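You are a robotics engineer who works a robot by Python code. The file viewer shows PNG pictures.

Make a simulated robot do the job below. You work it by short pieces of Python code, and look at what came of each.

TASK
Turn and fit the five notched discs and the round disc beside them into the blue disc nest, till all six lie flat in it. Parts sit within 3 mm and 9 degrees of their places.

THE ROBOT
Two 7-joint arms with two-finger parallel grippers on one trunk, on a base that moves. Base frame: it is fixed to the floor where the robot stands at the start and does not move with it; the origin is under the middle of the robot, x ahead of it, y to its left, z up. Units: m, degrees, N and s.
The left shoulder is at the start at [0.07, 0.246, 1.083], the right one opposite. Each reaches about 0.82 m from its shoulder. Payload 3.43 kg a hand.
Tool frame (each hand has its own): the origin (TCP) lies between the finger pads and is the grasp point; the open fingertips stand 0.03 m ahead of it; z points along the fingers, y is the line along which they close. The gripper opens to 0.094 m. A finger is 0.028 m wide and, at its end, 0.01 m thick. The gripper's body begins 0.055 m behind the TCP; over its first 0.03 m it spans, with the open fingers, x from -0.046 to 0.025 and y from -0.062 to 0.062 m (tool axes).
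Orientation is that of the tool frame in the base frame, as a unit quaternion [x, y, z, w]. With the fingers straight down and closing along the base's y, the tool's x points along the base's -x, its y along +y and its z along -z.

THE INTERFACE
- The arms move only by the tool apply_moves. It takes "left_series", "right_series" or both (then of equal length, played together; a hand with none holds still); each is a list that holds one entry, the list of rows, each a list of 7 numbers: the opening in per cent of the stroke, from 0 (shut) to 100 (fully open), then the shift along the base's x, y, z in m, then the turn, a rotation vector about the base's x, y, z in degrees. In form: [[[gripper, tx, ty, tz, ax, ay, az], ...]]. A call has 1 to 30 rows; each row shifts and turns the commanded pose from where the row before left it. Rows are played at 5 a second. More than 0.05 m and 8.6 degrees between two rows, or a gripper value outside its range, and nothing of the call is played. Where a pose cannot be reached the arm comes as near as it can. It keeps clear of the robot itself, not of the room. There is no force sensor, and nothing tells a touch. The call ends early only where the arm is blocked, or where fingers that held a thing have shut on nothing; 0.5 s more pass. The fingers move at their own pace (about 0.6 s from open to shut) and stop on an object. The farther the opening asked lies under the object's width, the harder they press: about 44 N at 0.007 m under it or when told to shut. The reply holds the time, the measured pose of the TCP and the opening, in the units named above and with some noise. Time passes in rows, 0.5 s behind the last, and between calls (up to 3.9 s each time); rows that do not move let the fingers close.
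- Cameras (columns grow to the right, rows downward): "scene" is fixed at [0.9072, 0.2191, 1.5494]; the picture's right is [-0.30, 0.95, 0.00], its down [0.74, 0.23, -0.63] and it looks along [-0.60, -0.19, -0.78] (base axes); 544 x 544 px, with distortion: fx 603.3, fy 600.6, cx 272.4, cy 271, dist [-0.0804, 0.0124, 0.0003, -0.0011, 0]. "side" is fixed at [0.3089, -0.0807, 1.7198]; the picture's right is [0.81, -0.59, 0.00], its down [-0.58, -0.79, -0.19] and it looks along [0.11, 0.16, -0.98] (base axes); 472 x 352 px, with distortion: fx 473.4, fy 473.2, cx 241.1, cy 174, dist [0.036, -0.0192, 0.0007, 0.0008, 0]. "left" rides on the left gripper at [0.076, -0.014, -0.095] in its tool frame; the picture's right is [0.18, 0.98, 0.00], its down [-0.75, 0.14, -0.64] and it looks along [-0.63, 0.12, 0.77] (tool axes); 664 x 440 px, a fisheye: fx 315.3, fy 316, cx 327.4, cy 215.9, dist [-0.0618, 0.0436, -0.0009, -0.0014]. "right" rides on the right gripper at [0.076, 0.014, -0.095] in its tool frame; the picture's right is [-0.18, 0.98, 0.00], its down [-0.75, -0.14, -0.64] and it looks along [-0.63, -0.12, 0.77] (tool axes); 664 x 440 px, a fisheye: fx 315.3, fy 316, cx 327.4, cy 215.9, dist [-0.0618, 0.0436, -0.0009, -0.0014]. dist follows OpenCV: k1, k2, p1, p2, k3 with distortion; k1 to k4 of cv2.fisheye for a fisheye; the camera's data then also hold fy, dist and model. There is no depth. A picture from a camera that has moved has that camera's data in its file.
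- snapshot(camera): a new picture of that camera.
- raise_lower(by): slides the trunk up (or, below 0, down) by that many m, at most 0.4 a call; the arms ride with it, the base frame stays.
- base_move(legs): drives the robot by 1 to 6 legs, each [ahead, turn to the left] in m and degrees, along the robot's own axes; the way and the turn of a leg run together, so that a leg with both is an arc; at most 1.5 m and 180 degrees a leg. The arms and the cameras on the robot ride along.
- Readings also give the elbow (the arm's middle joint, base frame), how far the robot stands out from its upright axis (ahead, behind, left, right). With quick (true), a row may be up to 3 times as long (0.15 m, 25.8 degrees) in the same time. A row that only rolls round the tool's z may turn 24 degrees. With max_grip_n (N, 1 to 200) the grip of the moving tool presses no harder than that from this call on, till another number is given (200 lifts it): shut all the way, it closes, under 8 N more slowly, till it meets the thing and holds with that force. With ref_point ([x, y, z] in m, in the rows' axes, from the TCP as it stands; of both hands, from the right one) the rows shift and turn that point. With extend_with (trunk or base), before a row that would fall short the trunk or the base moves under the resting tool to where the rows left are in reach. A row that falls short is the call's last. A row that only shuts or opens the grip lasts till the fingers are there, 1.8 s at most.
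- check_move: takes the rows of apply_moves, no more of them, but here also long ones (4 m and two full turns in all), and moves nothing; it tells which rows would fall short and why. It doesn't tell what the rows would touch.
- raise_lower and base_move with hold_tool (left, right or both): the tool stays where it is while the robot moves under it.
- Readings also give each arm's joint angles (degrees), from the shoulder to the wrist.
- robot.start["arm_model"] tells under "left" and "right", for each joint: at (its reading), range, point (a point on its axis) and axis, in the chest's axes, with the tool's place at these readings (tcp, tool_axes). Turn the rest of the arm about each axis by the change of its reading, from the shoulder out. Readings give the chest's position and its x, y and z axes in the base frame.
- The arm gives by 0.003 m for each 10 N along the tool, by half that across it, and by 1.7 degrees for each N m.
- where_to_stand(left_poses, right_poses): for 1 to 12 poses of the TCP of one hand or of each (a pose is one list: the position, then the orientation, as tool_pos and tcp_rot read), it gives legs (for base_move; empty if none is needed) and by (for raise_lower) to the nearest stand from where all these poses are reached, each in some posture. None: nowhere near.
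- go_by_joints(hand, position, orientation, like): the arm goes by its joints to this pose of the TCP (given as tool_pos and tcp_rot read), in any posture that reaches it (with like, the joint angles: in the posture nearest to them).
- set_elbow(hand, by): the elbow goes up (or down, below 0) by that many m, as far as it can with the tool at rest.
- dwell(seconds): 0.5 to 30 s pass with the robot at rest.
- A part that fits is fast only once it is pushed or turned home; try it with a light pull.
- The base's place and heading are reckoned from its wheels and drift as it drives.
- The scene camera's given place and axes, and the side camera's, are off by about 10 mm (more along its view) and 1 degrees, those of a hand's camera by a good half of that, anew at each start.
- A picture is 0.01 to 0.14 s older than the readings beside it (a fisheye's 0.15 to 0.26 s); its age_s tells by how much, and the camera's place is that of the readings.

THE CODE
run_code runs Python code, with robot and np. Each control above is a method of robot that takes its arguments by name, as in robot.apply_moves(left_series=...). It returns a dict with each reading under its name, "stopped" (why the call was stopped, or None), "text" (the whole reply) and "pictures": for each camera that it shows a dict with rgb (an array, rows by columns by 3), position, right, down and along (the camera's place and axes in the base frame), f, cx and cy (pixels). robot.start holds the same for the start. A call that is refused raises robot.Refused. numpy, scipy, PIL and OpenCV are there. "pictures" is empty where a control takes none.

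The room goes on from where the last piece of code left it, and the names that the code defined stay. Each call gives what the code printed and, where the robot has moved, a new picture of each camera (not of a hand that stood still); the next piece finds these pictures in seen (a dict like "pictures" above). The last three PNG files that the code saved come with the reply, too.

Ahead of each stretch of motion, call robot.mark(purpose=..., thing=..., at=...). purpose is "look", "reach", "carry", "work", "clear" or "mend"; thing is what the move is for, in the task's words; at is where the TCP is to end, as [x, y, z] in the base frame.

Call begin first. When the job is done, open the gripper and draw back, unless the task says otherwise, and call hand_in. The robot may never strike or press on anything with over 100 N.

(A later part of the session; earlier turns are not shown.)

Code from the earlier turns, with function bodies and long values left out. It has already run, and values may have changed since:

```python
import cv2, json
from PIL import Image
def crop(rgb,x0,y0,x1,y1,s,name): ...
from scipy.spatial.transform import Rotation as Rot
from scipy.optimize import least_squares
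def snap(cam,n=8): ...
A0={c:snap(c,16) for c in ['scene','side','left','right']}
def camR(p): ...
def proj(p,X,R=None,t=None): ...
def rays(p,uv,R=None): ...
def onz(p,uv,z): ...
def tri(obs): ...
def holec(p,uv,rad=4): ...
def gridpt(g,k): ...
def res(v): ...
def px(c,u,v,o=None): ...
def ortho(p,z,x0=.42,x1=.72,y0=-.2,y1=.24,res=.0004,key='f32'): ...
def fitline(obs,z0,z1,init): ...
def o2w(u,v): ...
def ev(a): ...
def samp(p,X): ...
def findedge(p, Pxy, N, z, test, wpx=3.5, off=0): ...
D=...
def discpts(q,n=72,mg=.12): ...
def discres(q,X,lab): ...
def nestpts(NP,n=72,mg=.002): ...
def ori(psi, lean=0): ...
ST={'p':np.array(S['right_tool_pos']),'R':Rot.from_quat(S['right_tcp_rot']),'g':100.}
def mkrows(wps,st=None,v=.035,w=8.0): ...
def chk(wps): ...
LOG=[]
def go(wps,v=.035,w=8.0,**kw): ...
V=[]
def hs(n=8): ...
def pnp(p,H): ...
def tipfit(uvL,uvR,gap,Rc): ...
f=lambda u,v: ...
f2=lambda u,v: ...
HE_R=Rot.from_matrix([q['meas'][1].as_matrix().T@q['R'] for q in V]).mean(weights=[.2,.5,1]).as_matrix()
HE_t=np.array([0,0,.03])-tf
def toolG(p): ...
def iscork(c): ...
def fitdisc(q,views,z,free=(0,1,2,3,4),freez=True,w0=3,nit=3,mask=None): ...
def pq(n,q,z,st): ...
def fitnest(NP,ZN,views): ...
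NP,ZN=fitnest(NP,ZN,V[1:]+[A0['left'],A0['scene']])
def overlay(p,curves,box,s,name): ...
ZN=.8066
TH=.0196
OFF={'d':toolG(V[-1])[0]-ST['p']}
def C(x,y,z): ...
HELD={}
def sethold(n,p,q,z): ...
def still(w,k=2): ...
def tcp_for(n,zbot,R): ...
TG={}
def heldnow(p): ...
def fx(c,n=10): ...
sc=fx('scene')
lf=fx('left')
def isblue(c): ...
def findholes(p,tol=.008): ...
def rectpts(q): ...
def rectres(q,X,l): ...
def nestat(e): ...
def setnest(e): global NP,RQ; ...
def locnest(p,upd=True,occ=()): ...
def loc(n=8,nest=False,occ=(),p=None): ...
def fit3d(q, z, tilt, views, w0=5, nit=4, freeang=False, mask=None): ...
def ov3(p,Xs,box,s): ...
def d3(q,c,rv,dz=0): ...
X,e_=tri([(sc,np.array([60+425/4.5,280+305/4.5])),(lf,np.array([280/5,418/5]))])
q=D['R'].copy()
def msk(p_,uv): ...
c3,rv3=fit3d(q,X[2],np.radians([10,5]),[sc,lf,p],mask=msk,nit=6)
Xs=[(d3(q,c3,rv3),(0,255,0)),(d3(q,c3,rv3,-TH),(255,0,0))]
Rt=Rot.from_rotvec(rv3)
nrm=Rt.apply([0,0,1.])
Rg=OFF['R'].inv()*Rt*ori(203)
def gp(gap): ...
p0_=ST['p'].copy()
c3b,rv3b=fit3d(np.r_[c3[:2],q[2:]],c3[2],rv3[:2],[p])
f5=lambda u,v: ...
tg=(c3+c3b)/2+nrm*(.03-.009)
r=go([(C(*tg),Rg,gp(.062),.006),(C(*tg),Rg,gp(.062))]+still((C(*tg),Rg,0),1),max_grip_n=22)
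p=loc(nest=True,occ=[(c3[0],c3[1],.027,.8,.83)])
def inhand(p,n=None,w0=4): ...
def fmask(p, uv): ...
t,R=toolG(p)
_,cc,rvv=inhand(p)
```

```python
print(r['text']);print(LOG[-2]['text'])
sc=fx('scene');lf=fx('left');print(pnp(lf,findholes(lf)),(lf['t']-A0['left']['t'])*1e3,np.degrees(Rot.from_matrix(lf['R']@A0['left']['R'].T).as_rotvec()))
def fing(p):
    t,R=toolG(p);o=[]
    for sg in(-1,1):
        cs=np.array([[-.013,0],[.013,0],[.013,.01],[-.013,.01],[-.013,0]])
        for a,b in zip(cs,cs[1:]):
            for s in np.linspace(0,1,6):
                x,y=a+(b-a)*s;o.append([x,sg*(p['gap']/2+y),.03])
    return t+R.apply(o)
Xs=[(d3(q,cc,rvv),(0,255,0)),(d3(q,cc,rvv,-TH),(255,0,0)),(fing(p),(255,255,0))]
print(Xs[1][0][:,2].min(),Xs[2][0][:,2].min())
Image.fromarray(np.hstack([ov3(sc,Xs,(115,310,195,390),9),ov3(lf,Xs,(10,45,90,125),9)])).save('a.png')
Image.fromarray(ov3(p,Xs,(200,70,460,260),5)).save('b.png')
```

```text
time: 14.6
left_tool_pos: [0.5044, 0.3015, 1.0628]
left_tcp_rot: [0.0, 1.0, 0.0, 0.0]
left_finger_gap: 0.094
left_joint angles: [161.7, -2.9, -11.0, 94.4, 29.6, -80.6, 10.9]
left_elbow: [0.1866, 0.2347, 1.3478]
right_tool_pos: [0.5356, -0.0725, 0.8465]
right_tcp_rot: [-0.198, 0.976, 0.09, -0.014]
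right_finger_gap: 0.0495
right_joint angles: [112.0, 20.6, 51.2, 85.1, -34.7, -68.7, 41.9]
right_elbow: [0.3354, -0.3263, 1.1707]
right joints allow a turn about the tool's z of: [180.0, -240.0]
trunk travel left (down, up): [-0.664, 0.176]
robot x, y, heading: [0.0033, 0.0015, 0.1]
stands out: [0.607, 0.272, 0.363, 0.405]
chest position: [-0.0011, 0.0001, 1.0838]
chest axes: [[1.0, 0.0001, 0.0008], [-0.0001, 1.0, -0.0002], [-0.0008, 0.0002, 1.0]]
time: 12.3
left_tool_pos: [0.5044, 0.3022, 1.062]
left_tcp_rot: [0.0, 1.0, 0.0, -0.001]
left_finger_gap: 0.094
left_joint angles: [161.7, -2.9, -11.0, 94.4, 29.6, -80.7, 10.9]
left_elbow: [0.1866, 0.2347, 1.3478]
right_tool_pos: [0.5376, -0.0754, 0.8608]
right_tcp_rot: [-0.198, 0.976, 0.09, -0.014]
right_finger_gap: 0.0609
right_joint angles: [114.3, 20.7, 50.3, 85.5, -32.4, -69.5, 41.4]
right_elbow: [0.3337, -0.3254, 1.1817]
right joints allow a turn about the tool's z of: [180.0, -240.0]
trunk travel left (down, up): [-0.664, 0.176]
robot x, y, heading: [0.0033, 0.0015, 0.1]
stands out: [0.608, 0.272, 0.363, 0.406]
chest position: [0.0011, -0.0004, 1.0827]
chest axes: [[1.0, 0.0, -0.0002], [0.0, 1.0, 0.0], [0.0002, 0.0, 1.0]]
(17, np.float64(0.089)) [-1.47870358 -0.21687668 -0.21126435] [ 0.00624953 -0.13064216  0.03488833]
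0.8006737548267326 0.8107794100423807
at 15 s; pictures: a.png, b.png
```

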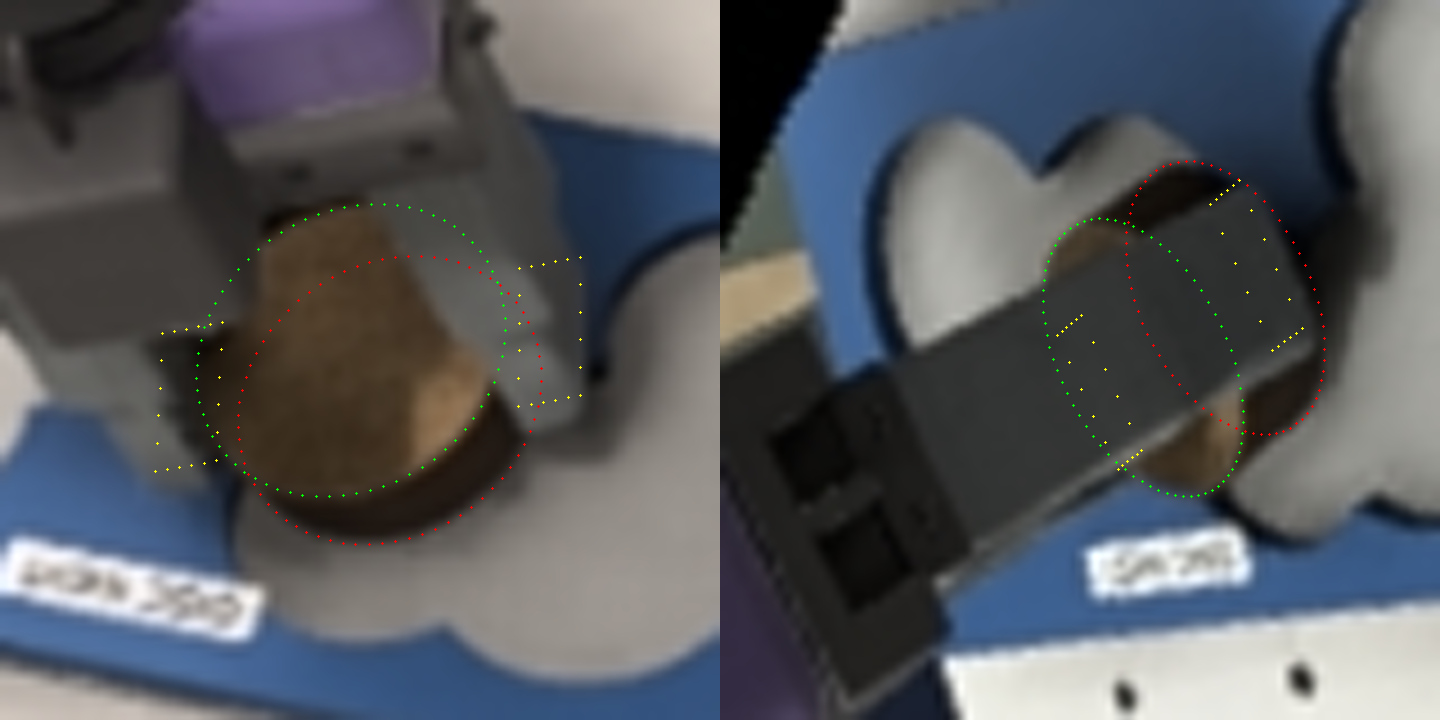

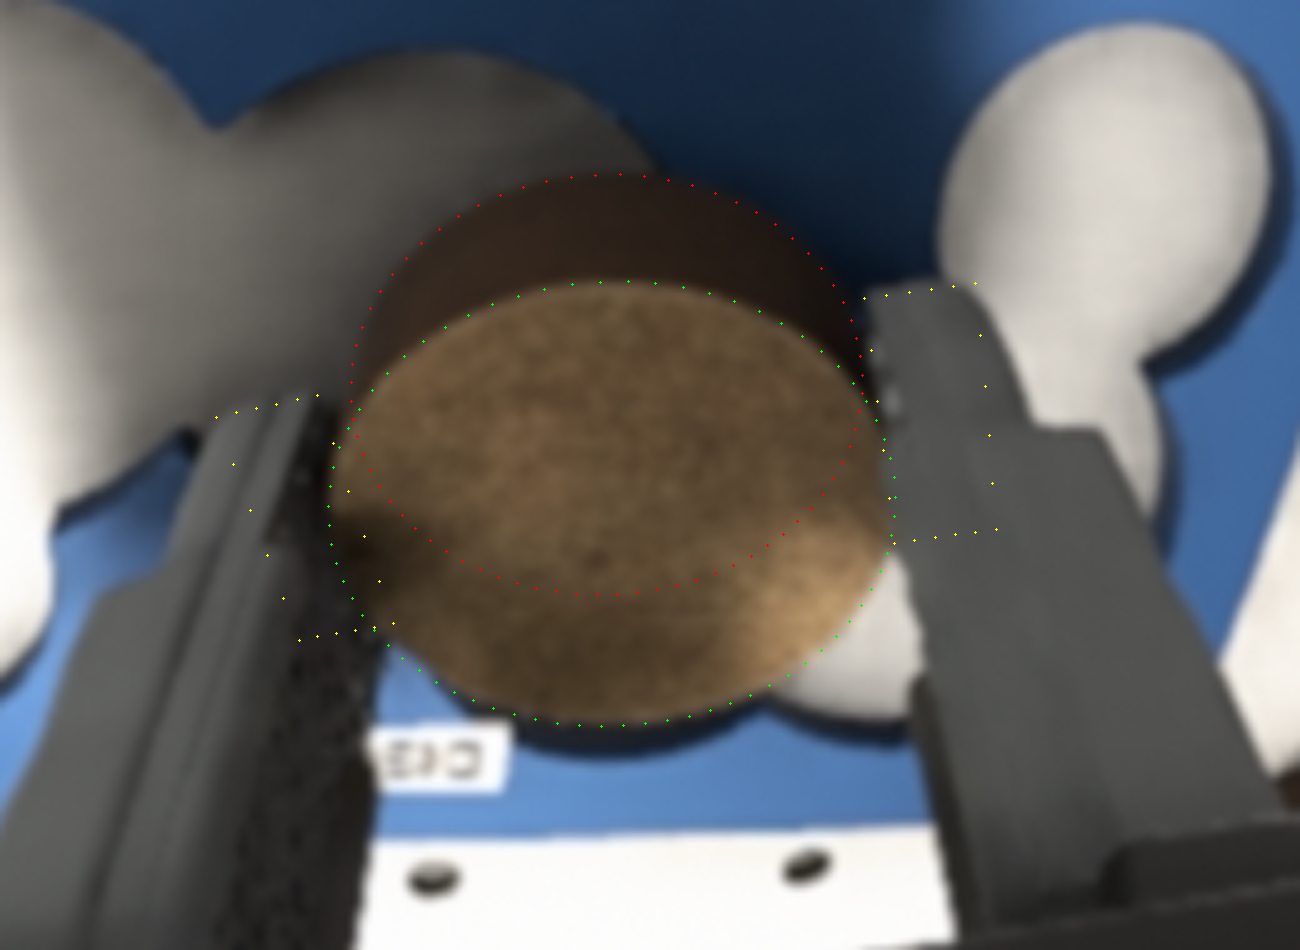

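```python
r=go(still((ST['p'],ST['R'],0),1),max_grip_n=8)
p=loc(nest=True,occ=[(c3[0],c3[1],.027,.8,.83)])
_,cc,rvv=inhand(p)
```

```text
rows 2 stopped None t 15.0
pos [0.5355, -0.0725, 0.8466] err mm [-1.3 -0.3  2.6] rot err [ 0.07 -0.15  0.25] gap 0.0497
joints [112.0, 20.7, 51.2, 85.1, -34.8, -68.5, 41.8] elbow [0.3367, -0.3274, 1.1711] chest [-0.0012, 0.0001, 1.0838] left [0.5043, 0.3015, 1.0629]
holes 12 edges 135 92 mad 0.17 nest [ 2.31 -2.99] -0.09 bias -0.13
pnp (12, np.float64(0.062)) toolG [534.9  -75.75 846.82] G-cmd [-1.93 -3.57  2.77] G-meas [-0.6  -3.25  0.22] rot [ 0.09 -0.5   0.29]
3d [535.64 -71.32 824.09] [7.3 9.5 0. ] 0.19 [62]
 in tool [-2.03 -0.38 23.07] up [-0.119 -0.001 -0.993]
at 15 s; pictures: scene, side
```

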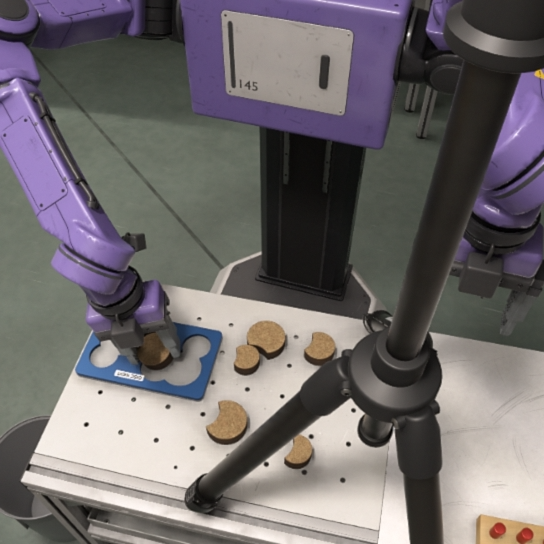

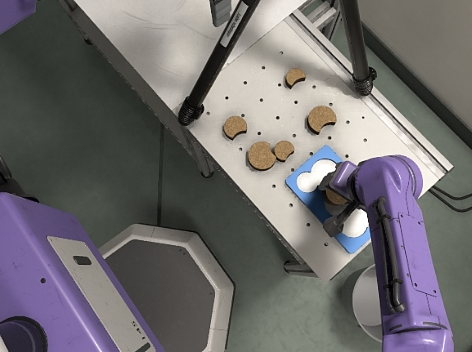

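```python
t,R=toolG(p);HELD.update(c=np.array([-.0019,-.0003,.0227]),up=np.array([-.122,0,-.9925]))
def level(Rn):
    up=Rn.apply(HELD['up']);ax=np.cross(up,[0,0,1]);return Rot.from_rotvec(ax/np.linalg.norm(ax)*np.arcsin(np.linalg.norm(ax)))*Rn
RG=level(ori(200));Rc_=OFF['R'].inv()*RG
OFF['d']=np.array([-.0017,-.0034,.0008])
h=C(*tcp_for('R',ZN+.003,RG));p0_=ST['p'].copy()
robot.mark(purpose='carry',thing='round disc',at=list(map(float,h-[0,0,.009])))
r=go([(p0_+[0,0,.011],ST['R'],0,.011),(h+[0,0,.003],Rc_,0,.012)]+still((h,Rc_,0),2),max_grip_n=14)
p=loc(nest=True,occ=[(*TG['R'][:2],.027,.81,.83)])
_,cc,rvv=inhand(p);print(TG['R'])
```

```text
rows 7 stopped None t 16.5
pos [0.521, -0.0888, 0.8504] err mm [-1.2 -1.8 -0.3] rot err [ 0.46 -0.18 -0.3 ] gap 0.0495
joints [122.0, 18.6, 43.2, 97.5, -47.6, -58.6, 55.1] elbow [0.3196, -0.3204, 1.2157] chest [0.0003, 0.0004, 1.0835] left [0.504, 0.3002, 1.062]
holes 11 edges 129 115 mad 0.23 nest [ 2.58 -3.07] -0.0 bias -0.12
pnp (12, np.float64(0.054)) toolG [519.77 -90.22 851.21] G-cmd [-2.4  -3.18  0.51] G-meas [-1.23 -1.42  0.81] rot [ 0.51 -0.45  0.06]
3d [524.67 -88.71 827.95] [0.8 0.4 0. ] 0.15 [61]
 in tool [-2.21 -0.41 23.71] up [-0.124 -0.009 -0.992]
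[ 0.52522008 -0.08922768  0.        ]
at 17 s; pictures: scene, right, side
```

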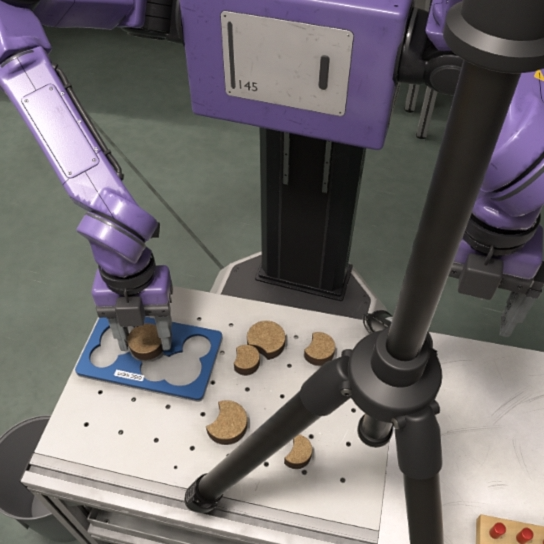

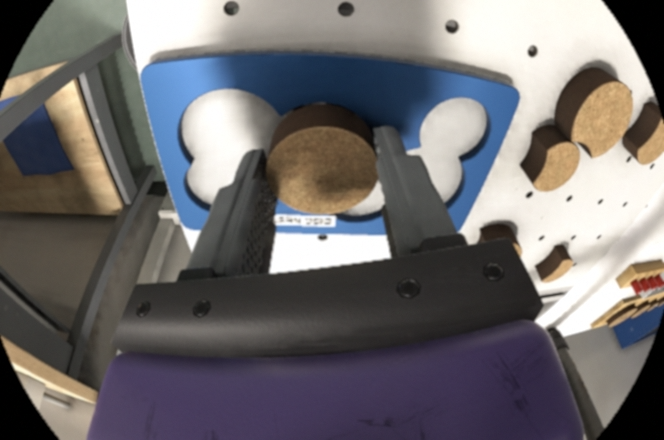

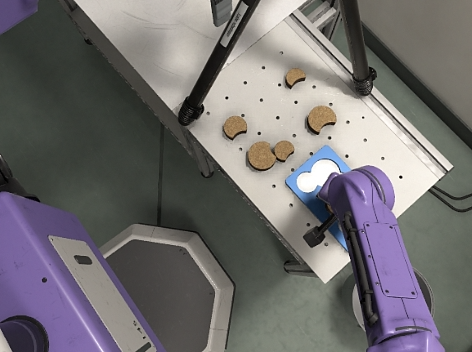

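```python
def others(occ=()):
    sc=fx('scene',6);lf=fx('left',6);pnp(lf,findholes(lf));locnest(sc,False,occ);locnest(lf,False,occ);return sc,lf
sc,lf=others([(*TG['R'][:2],.03,.81,.84)])
def fmask_w(ph):
    t,R=toolG(ph)
    def m(p,uv):
        if p is ph: return fmask(p,uv)
        ok=np.ones(len(uv),bool)
        Bs=[[[x,sg*(ph['gap']/2+y),z] for x in(-.016,.016) for y in(-.0005,.014) for z in(.031,-.055)] for sg in(-1,1)]+[[[x,y,z] for x in(-.026,.026) for y in(-.052,.052) for z in(-.055,-.2)],[[x,y,z] for x in(-.047,0) for y in(-.02,.02) for z in(-.055,-.1)]]
        for B in Bs:
            hull=cv2.convexHull(proj(p,t+R.apply(B)).astype(np.float32))
            ok&=np.array([cv2.pointPolygonTest(hull,(float(u),float(v)),True)<-1 for u,v in uv])
        return ok
    return m
q=D['R'].copy();q[:2]=cc[:2]
cc,rvv=fit3d(q,cc[2],rvv[:2],[p,sc,lf],w0=2.5,mask=fmask_w(p))
Xs=[(d3(q,cc,rvv),(0,255,0)),(d3(q,cc,rvv,-TH),(255,0,0)),(fing(p),(255,255,0)),(np.c_[nestpts(NP)[0],np.full(len(nestpts(NP)[0]),ZN)],(0,255,255))]
print(Xs[1][0].mean(0),TG['R'])
Image.fromarray(np.hstack([ov3(sc,Xs,(105,305,185,385),9),ov3(lf,Xs,(10,35,90,115),9)])).save('a.png')
def shift(a,b,box=(290,135,355,205)):
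    x0,y0,x1,y1=box;hp=lambda p:(lambda g:cv2.GaussianBlur(g,(0,0),.8)-cv2.GaussianBlur(g,(0,0),3))(np.log(p['f32'].mean(2)+5))
    A=hp(a)[y0:y1,x0:x1];B=hp(b)[y0-8:y1+8,x0-8:x1+8];A=cv2.resize(A,None,fx=8,fy=8,interpolation=cv2.INTER_CUBIC);B=cv2.resize(B,None,fx=8,fy=8,interpolation=cv2.INTER_CUBIC)
    m=cv2.matchTemplate(B,A,cv2.TM_CCOEFF_NORMED);_,mx,_,l=cv2.minMaxLoc(m);return np.array(l)/8-8,round(mx,2)
print(shift(V[-3],V[-2],(295,115,350,170)),shift(V[-2],V[-1],(295,115,350,170)))
Image.fromarray(np.hstack([ov3(v_,[],(255,90,395,230),4) for v_ in V[-3:]])).save('b.png')
```

```text
holes 17 edges 93 53 mad 0.08 nest [ 2.41 -3.06] -0.03 bias 0.17
holes 17 edges 101 104 mad 0.08 nest [ 2.38 -3.37] -0.01 bias 0.07
3d [524.38 -88.78 828.34] [0.6 0.7 0. ] 0.16 [60, 38, 24]
[ 0.52415489 -0.08855904  0.80874199] [ 0.52522008 -0.08922768  0.        ]
(array([0., 0.]), 1.0) (array([0., 0.]), 0.99)
at 17 s; pictures: a.png, b.png
```

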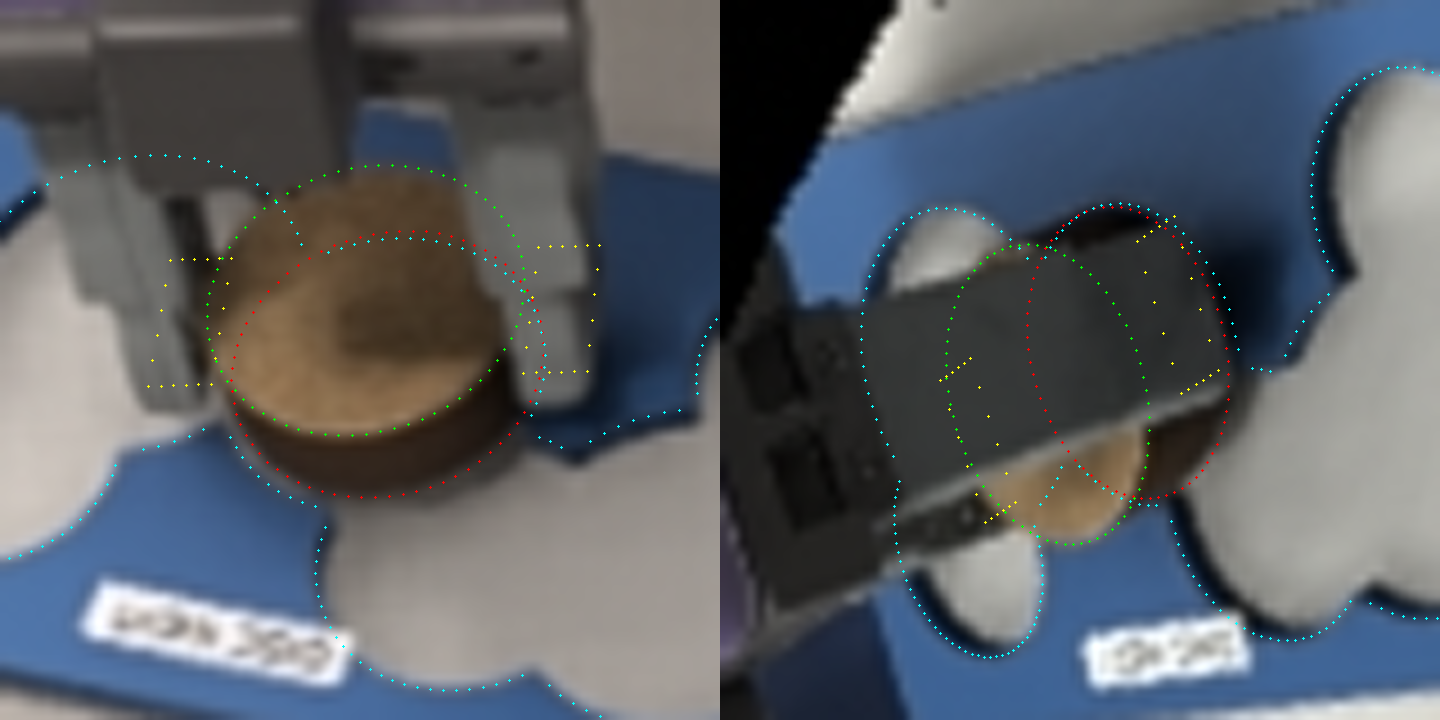

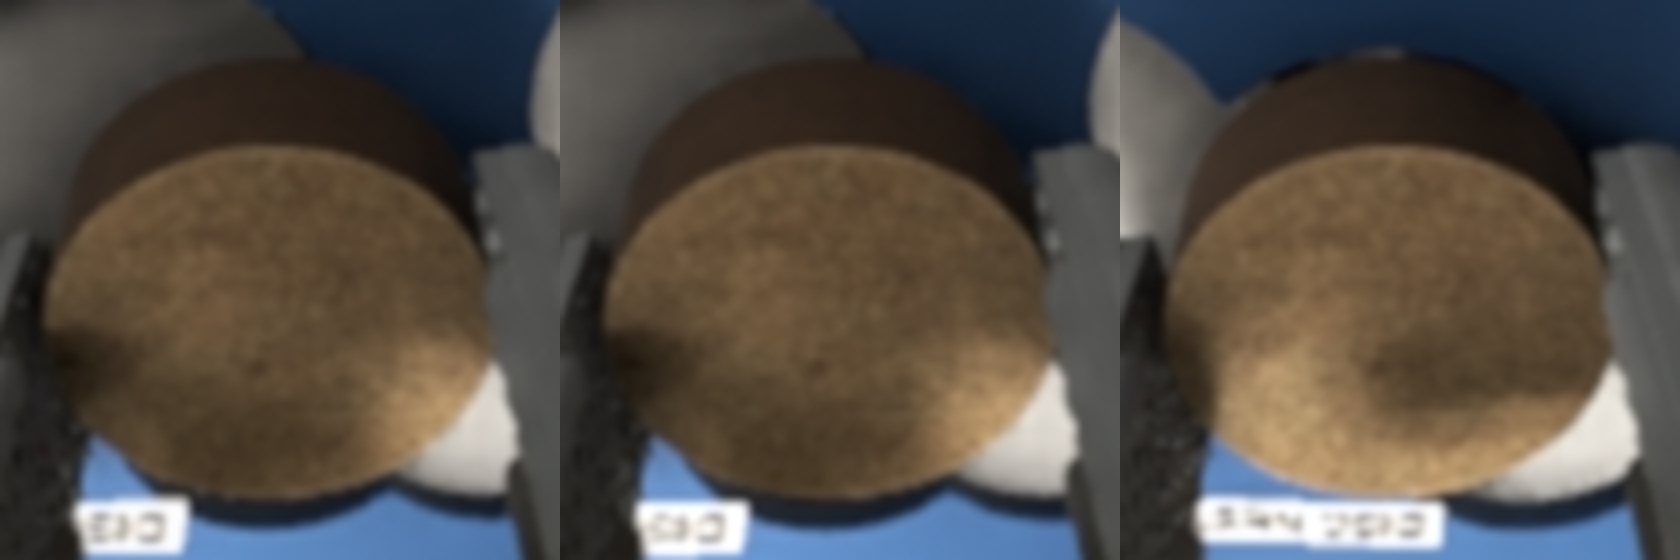

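```python
t,R=toolG(p)
fs=lambda u,v:np.array([105+(u+.5)/9-.5,305+(v+.5)/9-.5]);fl=lambda u,v:np.array([10+(u-720+.5)/9-.5,35+(v+.5)/9-.5])
for ob in [[(sc,fs(586,400)),(lf,fl(1229,378))],[(lf,fl(1173,215)),(p,np.array(f5(972,283)))]]:
    X,e_=tri(ob);print(np.round(R.inv().apply(X-t)*1e3,1),e_)
for nm,uv,sg in [('L inner far',fs(207,411),-1),('R inner far',fs(527,407),1)]:
    d_=R.inv().apply(rays(sc,uv)[0]);o_=R.inv().apply(sc['t']-t)
    for z in(.03,.033,.036):print(nm,np.round((o_+d_*(z-o_[2])/d_[2])*1e3,1))
Image.fromarray(np.hstack([ov3(sc,[],(115,325,180,370),11),ov3(lf,[],(25,50,90,95),11)])).save('a.png')
im=np.clip((V[5]['f32']/255)**.7*255,0,255).astype(np.uint8);crop(im,270,115,380,200,10,'b.png')
im=np.clip((V[2]['f32']/255)**.6*255,0,255).astype(np.uint8);crop(im,190,110,470,240,5,'c.png')
```

```text
[-15.1  33.9  33.5] [array([-0.3, -0.5]), array([0.5, 0.2])]
[13.1 34.5 30.1] [array([-0. ,  0.1]), array([ 0.1, -0.3])]
L inner far [-18.4 -24.7  30. ]
L inner far [-16.  -25.5  33. ]
L inner far [-13.6 -26.4  36. ]
R inner far [-19.9  25.9  30. ]
R inner far [-17.5  25.3  33. ]
R inner far [-15.1  24.7  36. ]
at 17 s; pictures: a.png, b.png, c.png
```

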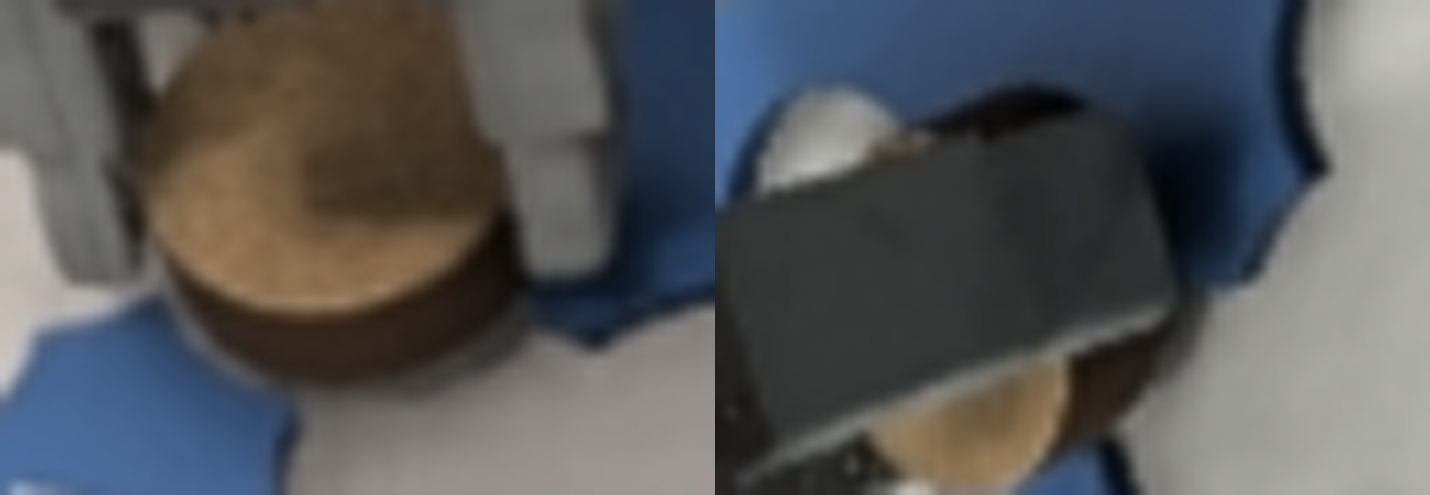

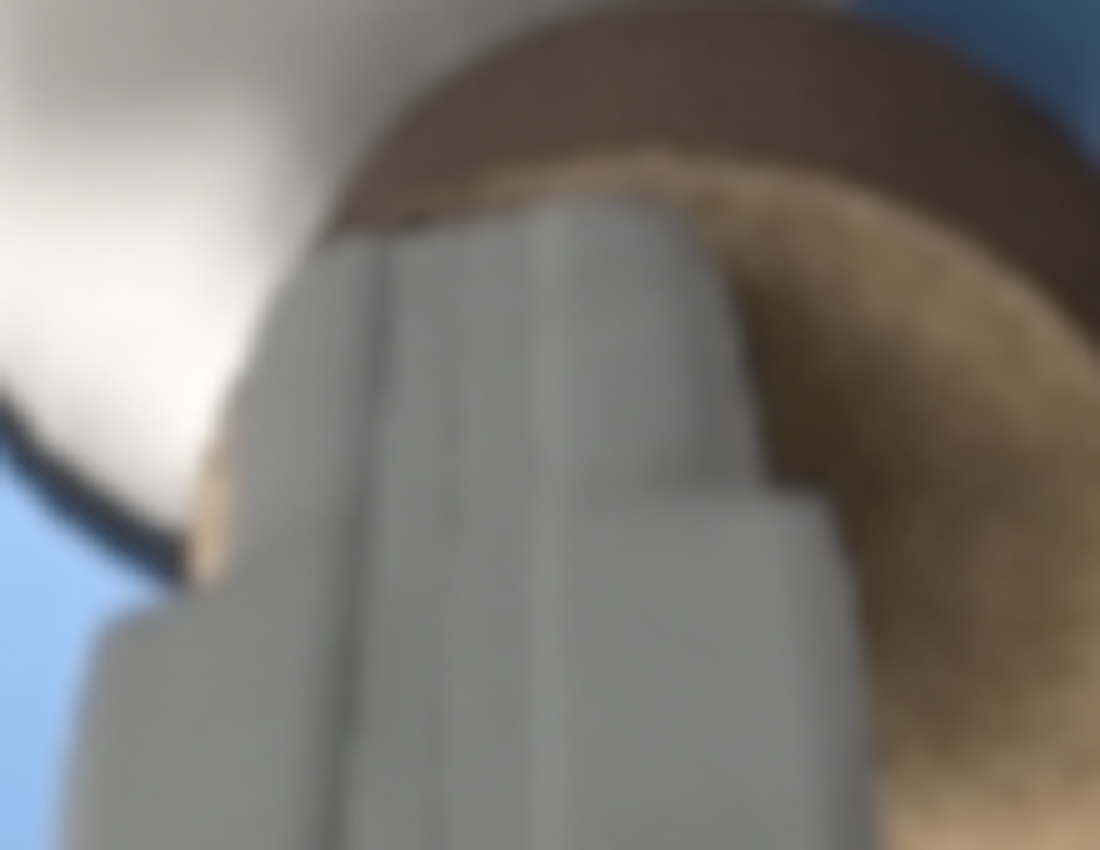

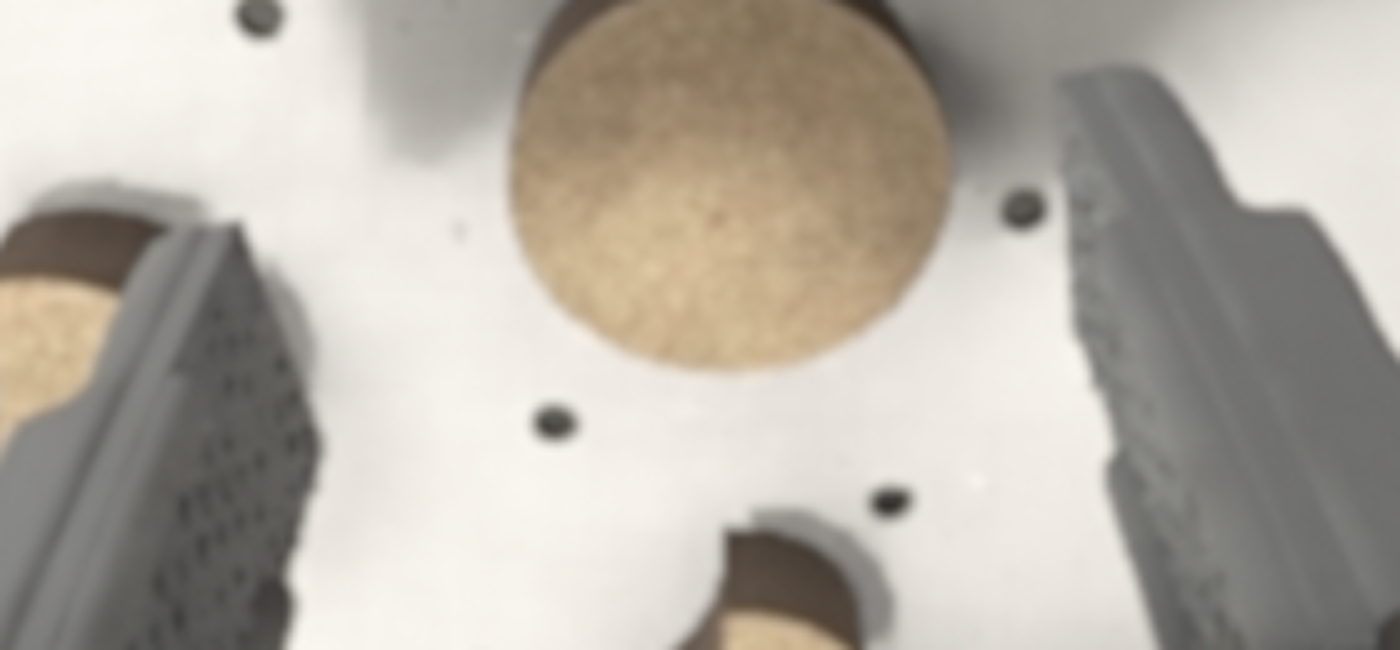

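```python
TIP=.0335;XC=-.002
t,R=toolG(p);HELD.update(c=R.inv().apply(cc-t),up=R.inv().apply(Rot.from_rotvec(rvv).apply([0,0,1])))
PL={}
def occs(extra=True):
    o=[(*PL[n][:2],D[n][2],.806,.821) for n in PL]
    if extra:o.append((*TG[HELD['n']][:2],D[HELD['n']][2]+.002,.806,.832))
    return o
def look(show=True):
    global p,sc,lf,cc,rvv,q
    p=loc(nest=True,occ=occs());sc,lf=others(occs())
    setnest(.6*p['e']+.4*sc['e'])
    t,R=toolG(p);c=t+R.apply(HELD['c']);up=R.apply(HELD['up']);a=R.apply(HELD['a']);n=HELD['n'];q=D[n].copy();q[:2]=c[:2];q[3]=np.arctan2(a[1],a[0])
    print('pred bottom - target',np.round((c-up*TH-np.r_[TG[n][:2],ZN])*1e3,2),'ang',((np.degrees(q[3]-TG[n][2])+180)%360-180).round(1))
    cc,rvv=fit3d(q,c[2],np.array([-up[1],up[0]]),[p,sc,lf],w0=2.5,freeang=bool(q[5]),mask=fmask_w(p))
    b=cc-Rot.from_rotvec(rvv).apply([0,0,TH]);er=b-np.r_[TG[n][:2],ZN];ea=(np.degrees(q[3]+rvv[2]-TG[n][2])+180)%360-180
    print('fit  bottom - target',np.round(er*1e3,2),'ang',ea.round(1),'tilt',np.round(np.degrees(rvv[:2]),1))
    if show:
        np_=nestpts(NP)[0];Xs=[(d3(q,cc,rvv),(0,255,0)),(d3(q,cc,rvv,-TH),(255,0,0)),(np.c_[np_,np.full(len(np_),ZN)],(0,255,255))]
        u,v=proj(sc,cc)[0].astype(int)
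        Image.fromarray(np.hstack([ov3(p,Xs,(190,20,460,260),3),ov3(sc,Xs,(u-45,v-45,u+45,v+45),8)])).save('a.png')
    return er,ea
r=go(still((ST['p']+[.001,-.00065,0],ST['R'],0),1))
er,ea=look()
```

```text
rows 2 stopped None t 17.0
pos [0.521, -0.0888, 0.8503] err mm [-2.2 -1.1 -0.4] rot err [ 0.44 -0.06 -0.3 ] gap 0.0495
joints [122.0, 18.6, 43.2, 97.4, -47.6, -58.6, 55.1] elbow [0.3201, -0.319, 1.212] chest [0.0, 0.0005, 1.0835] left [0.5038, 0.3003, 1.0621]
holes 11 edges 126 114 mad 0.23 nest [ 2.58 -2.99] -0.01 bias -0.13
pnp (11, np.float64(0.071)) toolG [519.94 -90.62 850.33] G-cmd [-3.23 -2.93 -0.37] G-meas [-1.06 -1.82  0.03] rot [ 0.4  -0.5   0.04]
holes 17 edges 94 58 mad 0.07 nest [ 2.38 -3.11] -0.02 bias 0.13
holes 17 edges 111 104 mad 0.08 nest [ 2.47 -3.37] 0.02 bias 0.05
pred bottom - target [-0.77  0.16  1.27] ang -12.8
3d [524.39 -89.35 827.83] [-0.   0.5  0. ] 0.17 [63, 41, 23]
fit  bottom - target [-0.92 -0.17  1.63] ang -12.8 tilt [-0.   0.5]
at 17 s; pictures: scene, side, a.png
```

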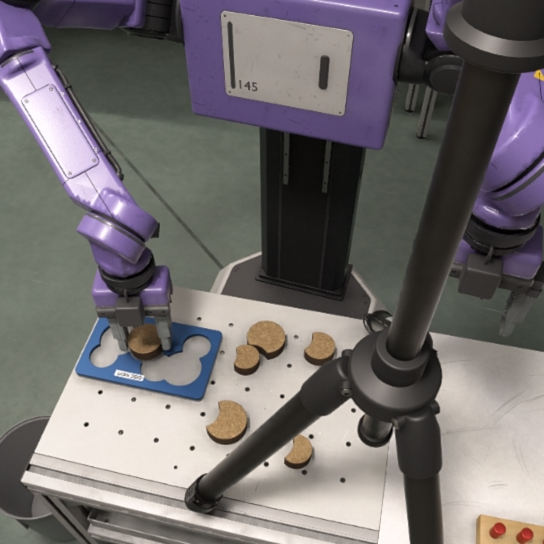

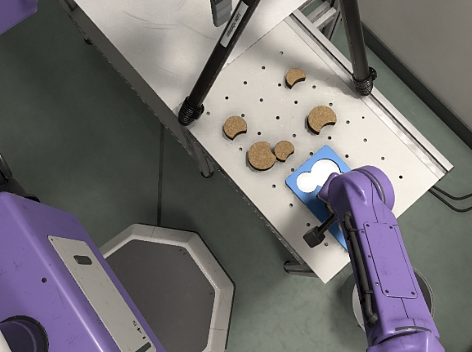

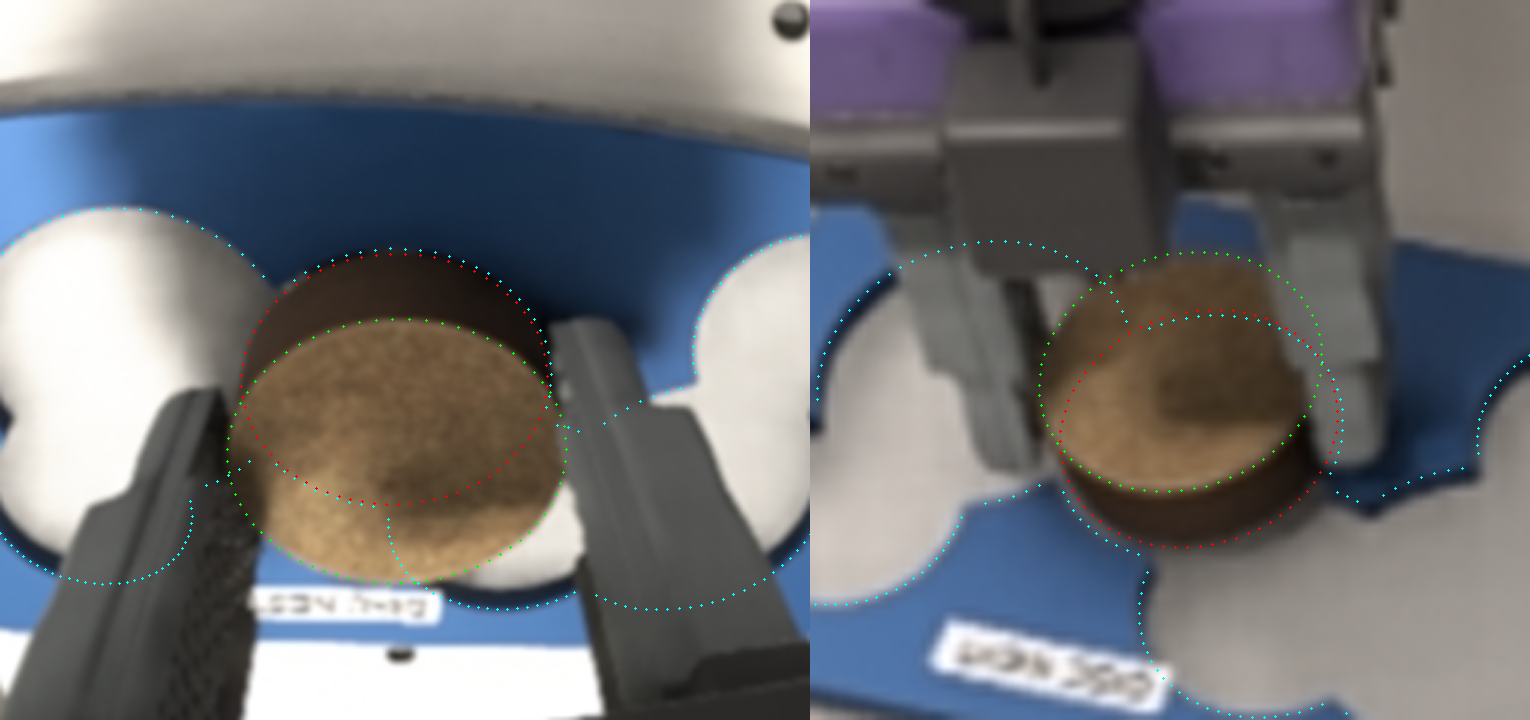

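```python
def wait(s=.5):
    r=robot.dwell(seconds=s);ST['r']=r;LOG.append(r);print('t',r['time'],'pos',r['right_tool_pos'],'err',np.round((np.array(r['right_tool_pos'])-ST['p'])*1000,1),r['right_joint angles'],r['chest position'],'gap',r['right_finger_gap']);return r
r=wait();er,ea=look(False)
```

```text
t 17.5 pos [0.5209, -0.0888, 0.8503] err [-2.3 -1.1 -0.4] [122.0, 18.6, 43.2, 97.4, -47.6, -58.6, 55.1] [-0.0001, 0.0005, 1.0835] gap 0.0495
holes 12 edges 125 115 mad 0.23 nest [ 2.57 -3.01] 0.01 bias -0.12
pnp (12, np.float64(0.076)) toolG [520.27 -90.78 850.  ] G-cmd [-2.9  -3.09 -0.7 ] G-meas [-0.63 -1.98 -0.3 ] rot [ 0.42 -0.44  0.06]
holes 17 edges 93 58 mad 0.08 nest [ 2.37 -3.11] -0.03 bias 0.14
holes 17 edges 110 104 mad 0.09 nest [ 2.45 -3.4 ] -0.0 bias 0.07
pred bottom - target [-0.48  0.01  0.93] ang -12.8
3d [524.48 -89.56 827.86] [-0.4  0.6  0. ] 0.12 [63, 38, 23]
fit  bottom - target [-0.87 -0.49  1.66] ang -12.8 tilt [-0.4  0.6]
at 18 s; pictures: scene, side
```

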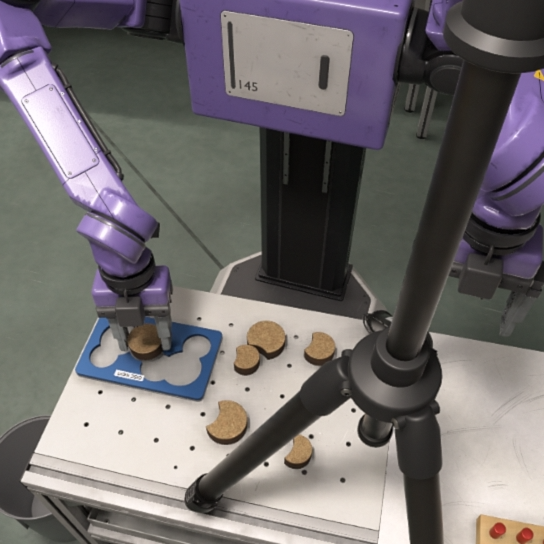

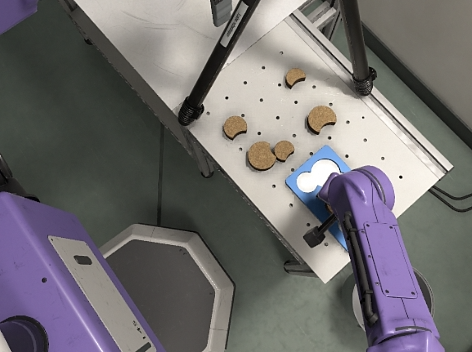

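```python
l0=dict(A0['left']);pnp(l0,findholes(l0));l1=dict(lf);pnp(l1,findholes(l1))
print((l1['t']-l0['t'])*1e3,np.degrees(Rot.from_matrix(l1['R']@l0['R'].T).as_rotvec()))
print('left img shift',shift(A0['left'],lf,(480,195,630,280)),shift(A0['left'],lf,(115,10,160,150)))
print('chest in scene',shift(A0['scene'],sc,(215,10,360,120)))
for r_ in LOG: print(r_['time'],r_['chest position'],r_['chest axes'][0],r_['left_tool_pos'],r_['right_tool_pos'],r_['right_joint angles'])
for v_ in V[-6:]:print(v_['position'],v_['t'].round(4))
print(shift(V[-3],V[-2],(420,90,520,200)),shift(V[-2],V[-1],(420,90,520,200)),shift(V[-3],V[-2],(140,50,230,150)),shift(V[-2],V[-1],(140,50,230,150)))
im=np.clip((p['f32']/255)**.5*255,0,255).astype(np.uint8);crop(im,240,85,410,185,8,'a.png')
```

```text
[-0.03147037  0.02900452 -0.13429688] [-0.00249741 -0.02045729  0.00036065]
left img shift (array([0., 0.]), 1.0) (array([0., 0.]), 0.99)
chest in scene (array([ 0.   , -0.375]), 1.0)
2.2 [0.0008, -0.0006, 1.0818] [1.0, 0.0, 0.0001] [0.5037, 0.3008, 1.0626] [0.4833, 0.0118, 0.9699] [129.5, 6.7, 55.8, 87.2, -22.4, -83.3, 64.0]
3.8 [0.0009, -0.0004, 1.0824] [1.0, 0.0, 0.0] [0.5039, 0.301, 1.0624] [0.534, 0.1224, 0.8773] [106.9, -17.6, 55.6, 49.6, -25.2, -87.2, 49.6]
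4.9 [0.0012, -0.0001, 1.0824] [1.0, 0.0, -0.0003] [0.5042, 0.3012, 1.0622] [0.5381, 0.134, 0.8343] [99.9, -22.3, 52.4, 41.2, -26.5, -85.4, 46.6]
6.2 [0.0011, -0.0003, 1.0824] [1.0, 0.0, -0.0002] [0.5041, 0.301, 1.0623] [0.5386, 0.1325, 0.8308] [99.9, -21.9, 52.1, 41.9, -26.7, -84.8, 46.5]
9.0 [0.0012, -0.0009, 1.0823] [1.0, -0.0004, -0.0002] [0.5047, 0.3004, 1.0629] [0.5252, -0.0819, 0.8611] [118.6, 17.3, 47.4, 90.1, -38.8, -70.0, 48.0]
12.3 [0.0011, -0.0004, 1.0827] [1.0, 0.0, -0.0002] [0.5044, 0.3022, 1.062] [0.5376, -0.0754, 0.8608] [114.3, 20.7, 50.3, 85.5, -32.4, -69.5, 41.4]
14.6 [-0.0011, 0.0001, 1.0838] [1.0, 0.0001, 0.0008] [0.5044, 0.3015, 1.0628] [0.5356, -0.0725, 0.8465] [112.0, 20.6, 51.2, 85.1, -34.7, -68.7, 41.9]
15.0 [-0.0012, 0.0001, 1.0838] [1.0, 0.0001, 0.0009] [0.5043, 0.3015, 1.0629] [0.5355, -0.0725, 0.8466] [112.0, 20.7, 51.2, 85.1, -34.8, -68.5, 41.8]
16.5 [0.0003, 0.0004, 1.0835] [1.0, 0.0, -0.0005] [0.504, 0.3002, 1.062] [0.521, -0.0888, 0.8504] [122.0, 18.6, 43.2, 97.5, -47.6, -58.6, 55.1]
17.0 [0.0, 0.0005, 1.0835] [1.0, 0.0, -0.0003] [0.5038, 0.3003, 1.0621] [0.521, -0.0888, 0.8503] [122.0, 18.6, 43.2, 97.4, -47.6, -58.6, 55.1]
17.5 [-0.0001, 0.0005, 1.0835] [1.0, 0.0, -0.0002] [0.5037, 0.3003, 1.0621] [0.5209, -0.0888, 0.8503] [122.0, 18.6, 43.2, 97.4, -47.6, -58.6, 55.1]
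[ 0.4668 -0.1099  0.9558] [ 0.4709 -0.1096  0.9581]
[ 0.466  -0.1063  0.9429] [ 0.4684 -0.1064  0.9419]
[ 0.4652 -0.1058  0.9416] [ 0.4695 -0.1065  0.9425]
[ 0.4335 -0.1042  0.9353] [ 0.4379 -0.1046  0.9376]
[ 0.4336 -0.1042  0.9351] [ 0.4379 -0.1048  0.9366]
[ 0.4335 -0.1042  0.9351] [ 0.4384 -0.105   0.9364]
(array([1.25, 1.25]), 0.97) (array([0.375, 0.25 ]), 0.99) (array([0.375, 0.25 ]), 0.99) (array([-0.125, -0.25 ]), 0.99)
at 18 s; pictures: a.png
```

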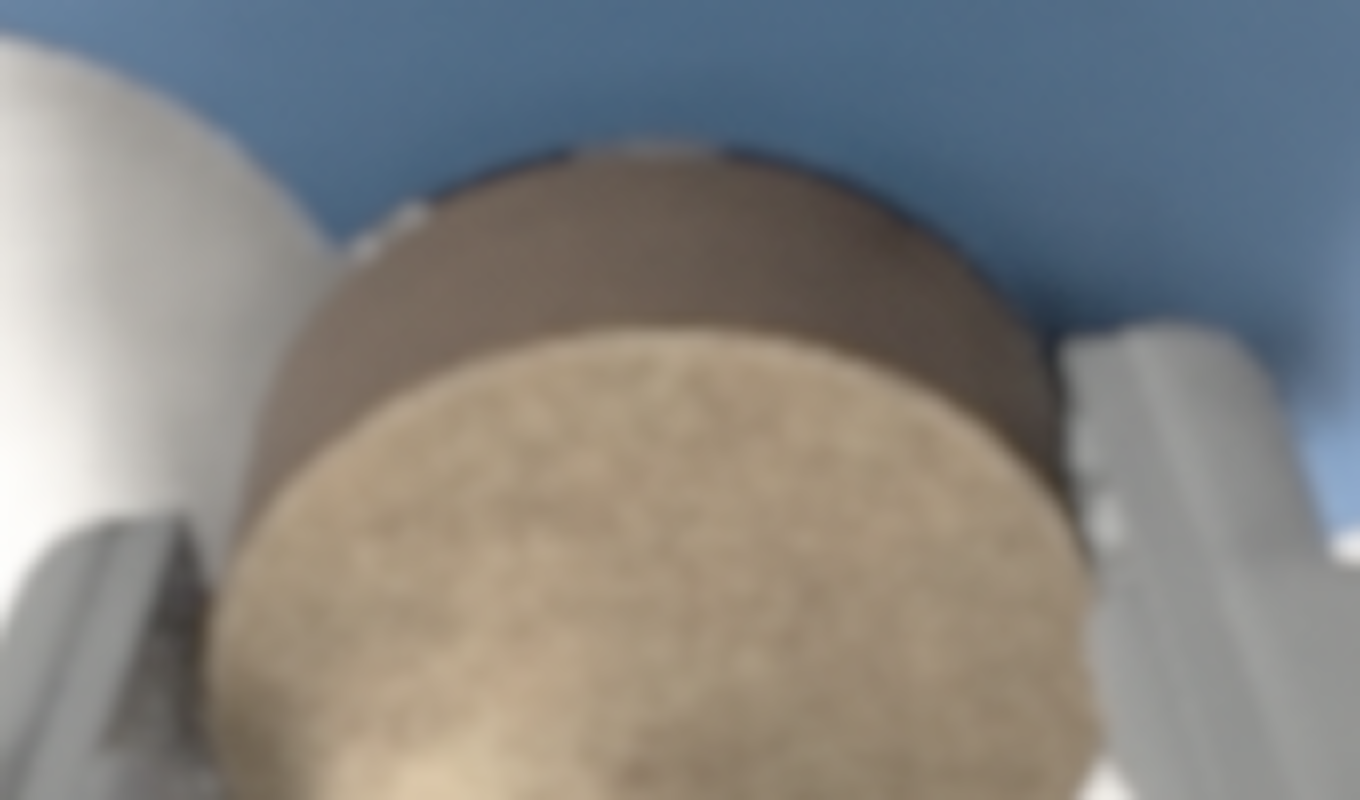

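```python
p0_=ST['p'].copy()
r=go([(p0_+[.0006,.0002,0],ST['R'],0)]+still((p0_+[.0006,.0002,-.007],ST['R'],0,.002),4))
er,ea=look()
def load():
    l1=dict(lf);pnp(l1,findholes(l1));print('left cam shift',np.round((l1['t']-l0['t'])*1e3,2),np.round(np.degrees(Rot.from_matrix(l1['R']@l0['R'].T).as_rotvec()),3))
load();print(shift(V[-2],V[-1],(295,135,350,190)))
```

```text
rows 9 stopped None t 19.6
pos [0.5222, -0.0883, 0.8434] err mm [-1.6 -0.8 -0.3] rot err [ 0.32 -0.08 -0.19] gap 0.0495
joints [121.2, 18.1, 42.9, 96.8, -48.0, -57.8, 54.8] elbow [0.3218, -0.3145, 1.2083] chest [-0.0002, 0.0005, 1.0835] left [0.5036, 0.3003, 1.0621]
holes 9 edges 128 120 mad 0.27 nest [ 2.35 -2.94] 0.02 bias 0.06
pnp (9, np.float64(0.067)) toolG [521.53 -90.15 842.99] G-cmd [-2.23 -2.66 -0.71] G-meas [-0.67 -1.85 -0.41] rot [ 0.43 -0.57  0.01]
holes 17 edges 95 52 mad 0.08 nest [ 2.41 -3.06] -0.03 bias 0.17
holes 17 edges 109 100 mad 0.08 nest [ 2.42 -3.34] 0.01 bias 0.06
pred bottom - target [ 0.99  0.59 -6.07] ang -12.8
3d [525.62 -88.99 821.05] [-0.4  0.7  0. ] 0.16 [68, 40, 23]
fit  bottom - target [ 0.37 -0.01 -5.15] ang -12.8 tilt [-0.4  0.7]
left cam shift [ 0.04  0.01 -0.22] [-0.008 -0.015 -0.005]
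(array([0., 0.]), 1.0)
at 20 s; pictures: scene, right, side, a.png
```

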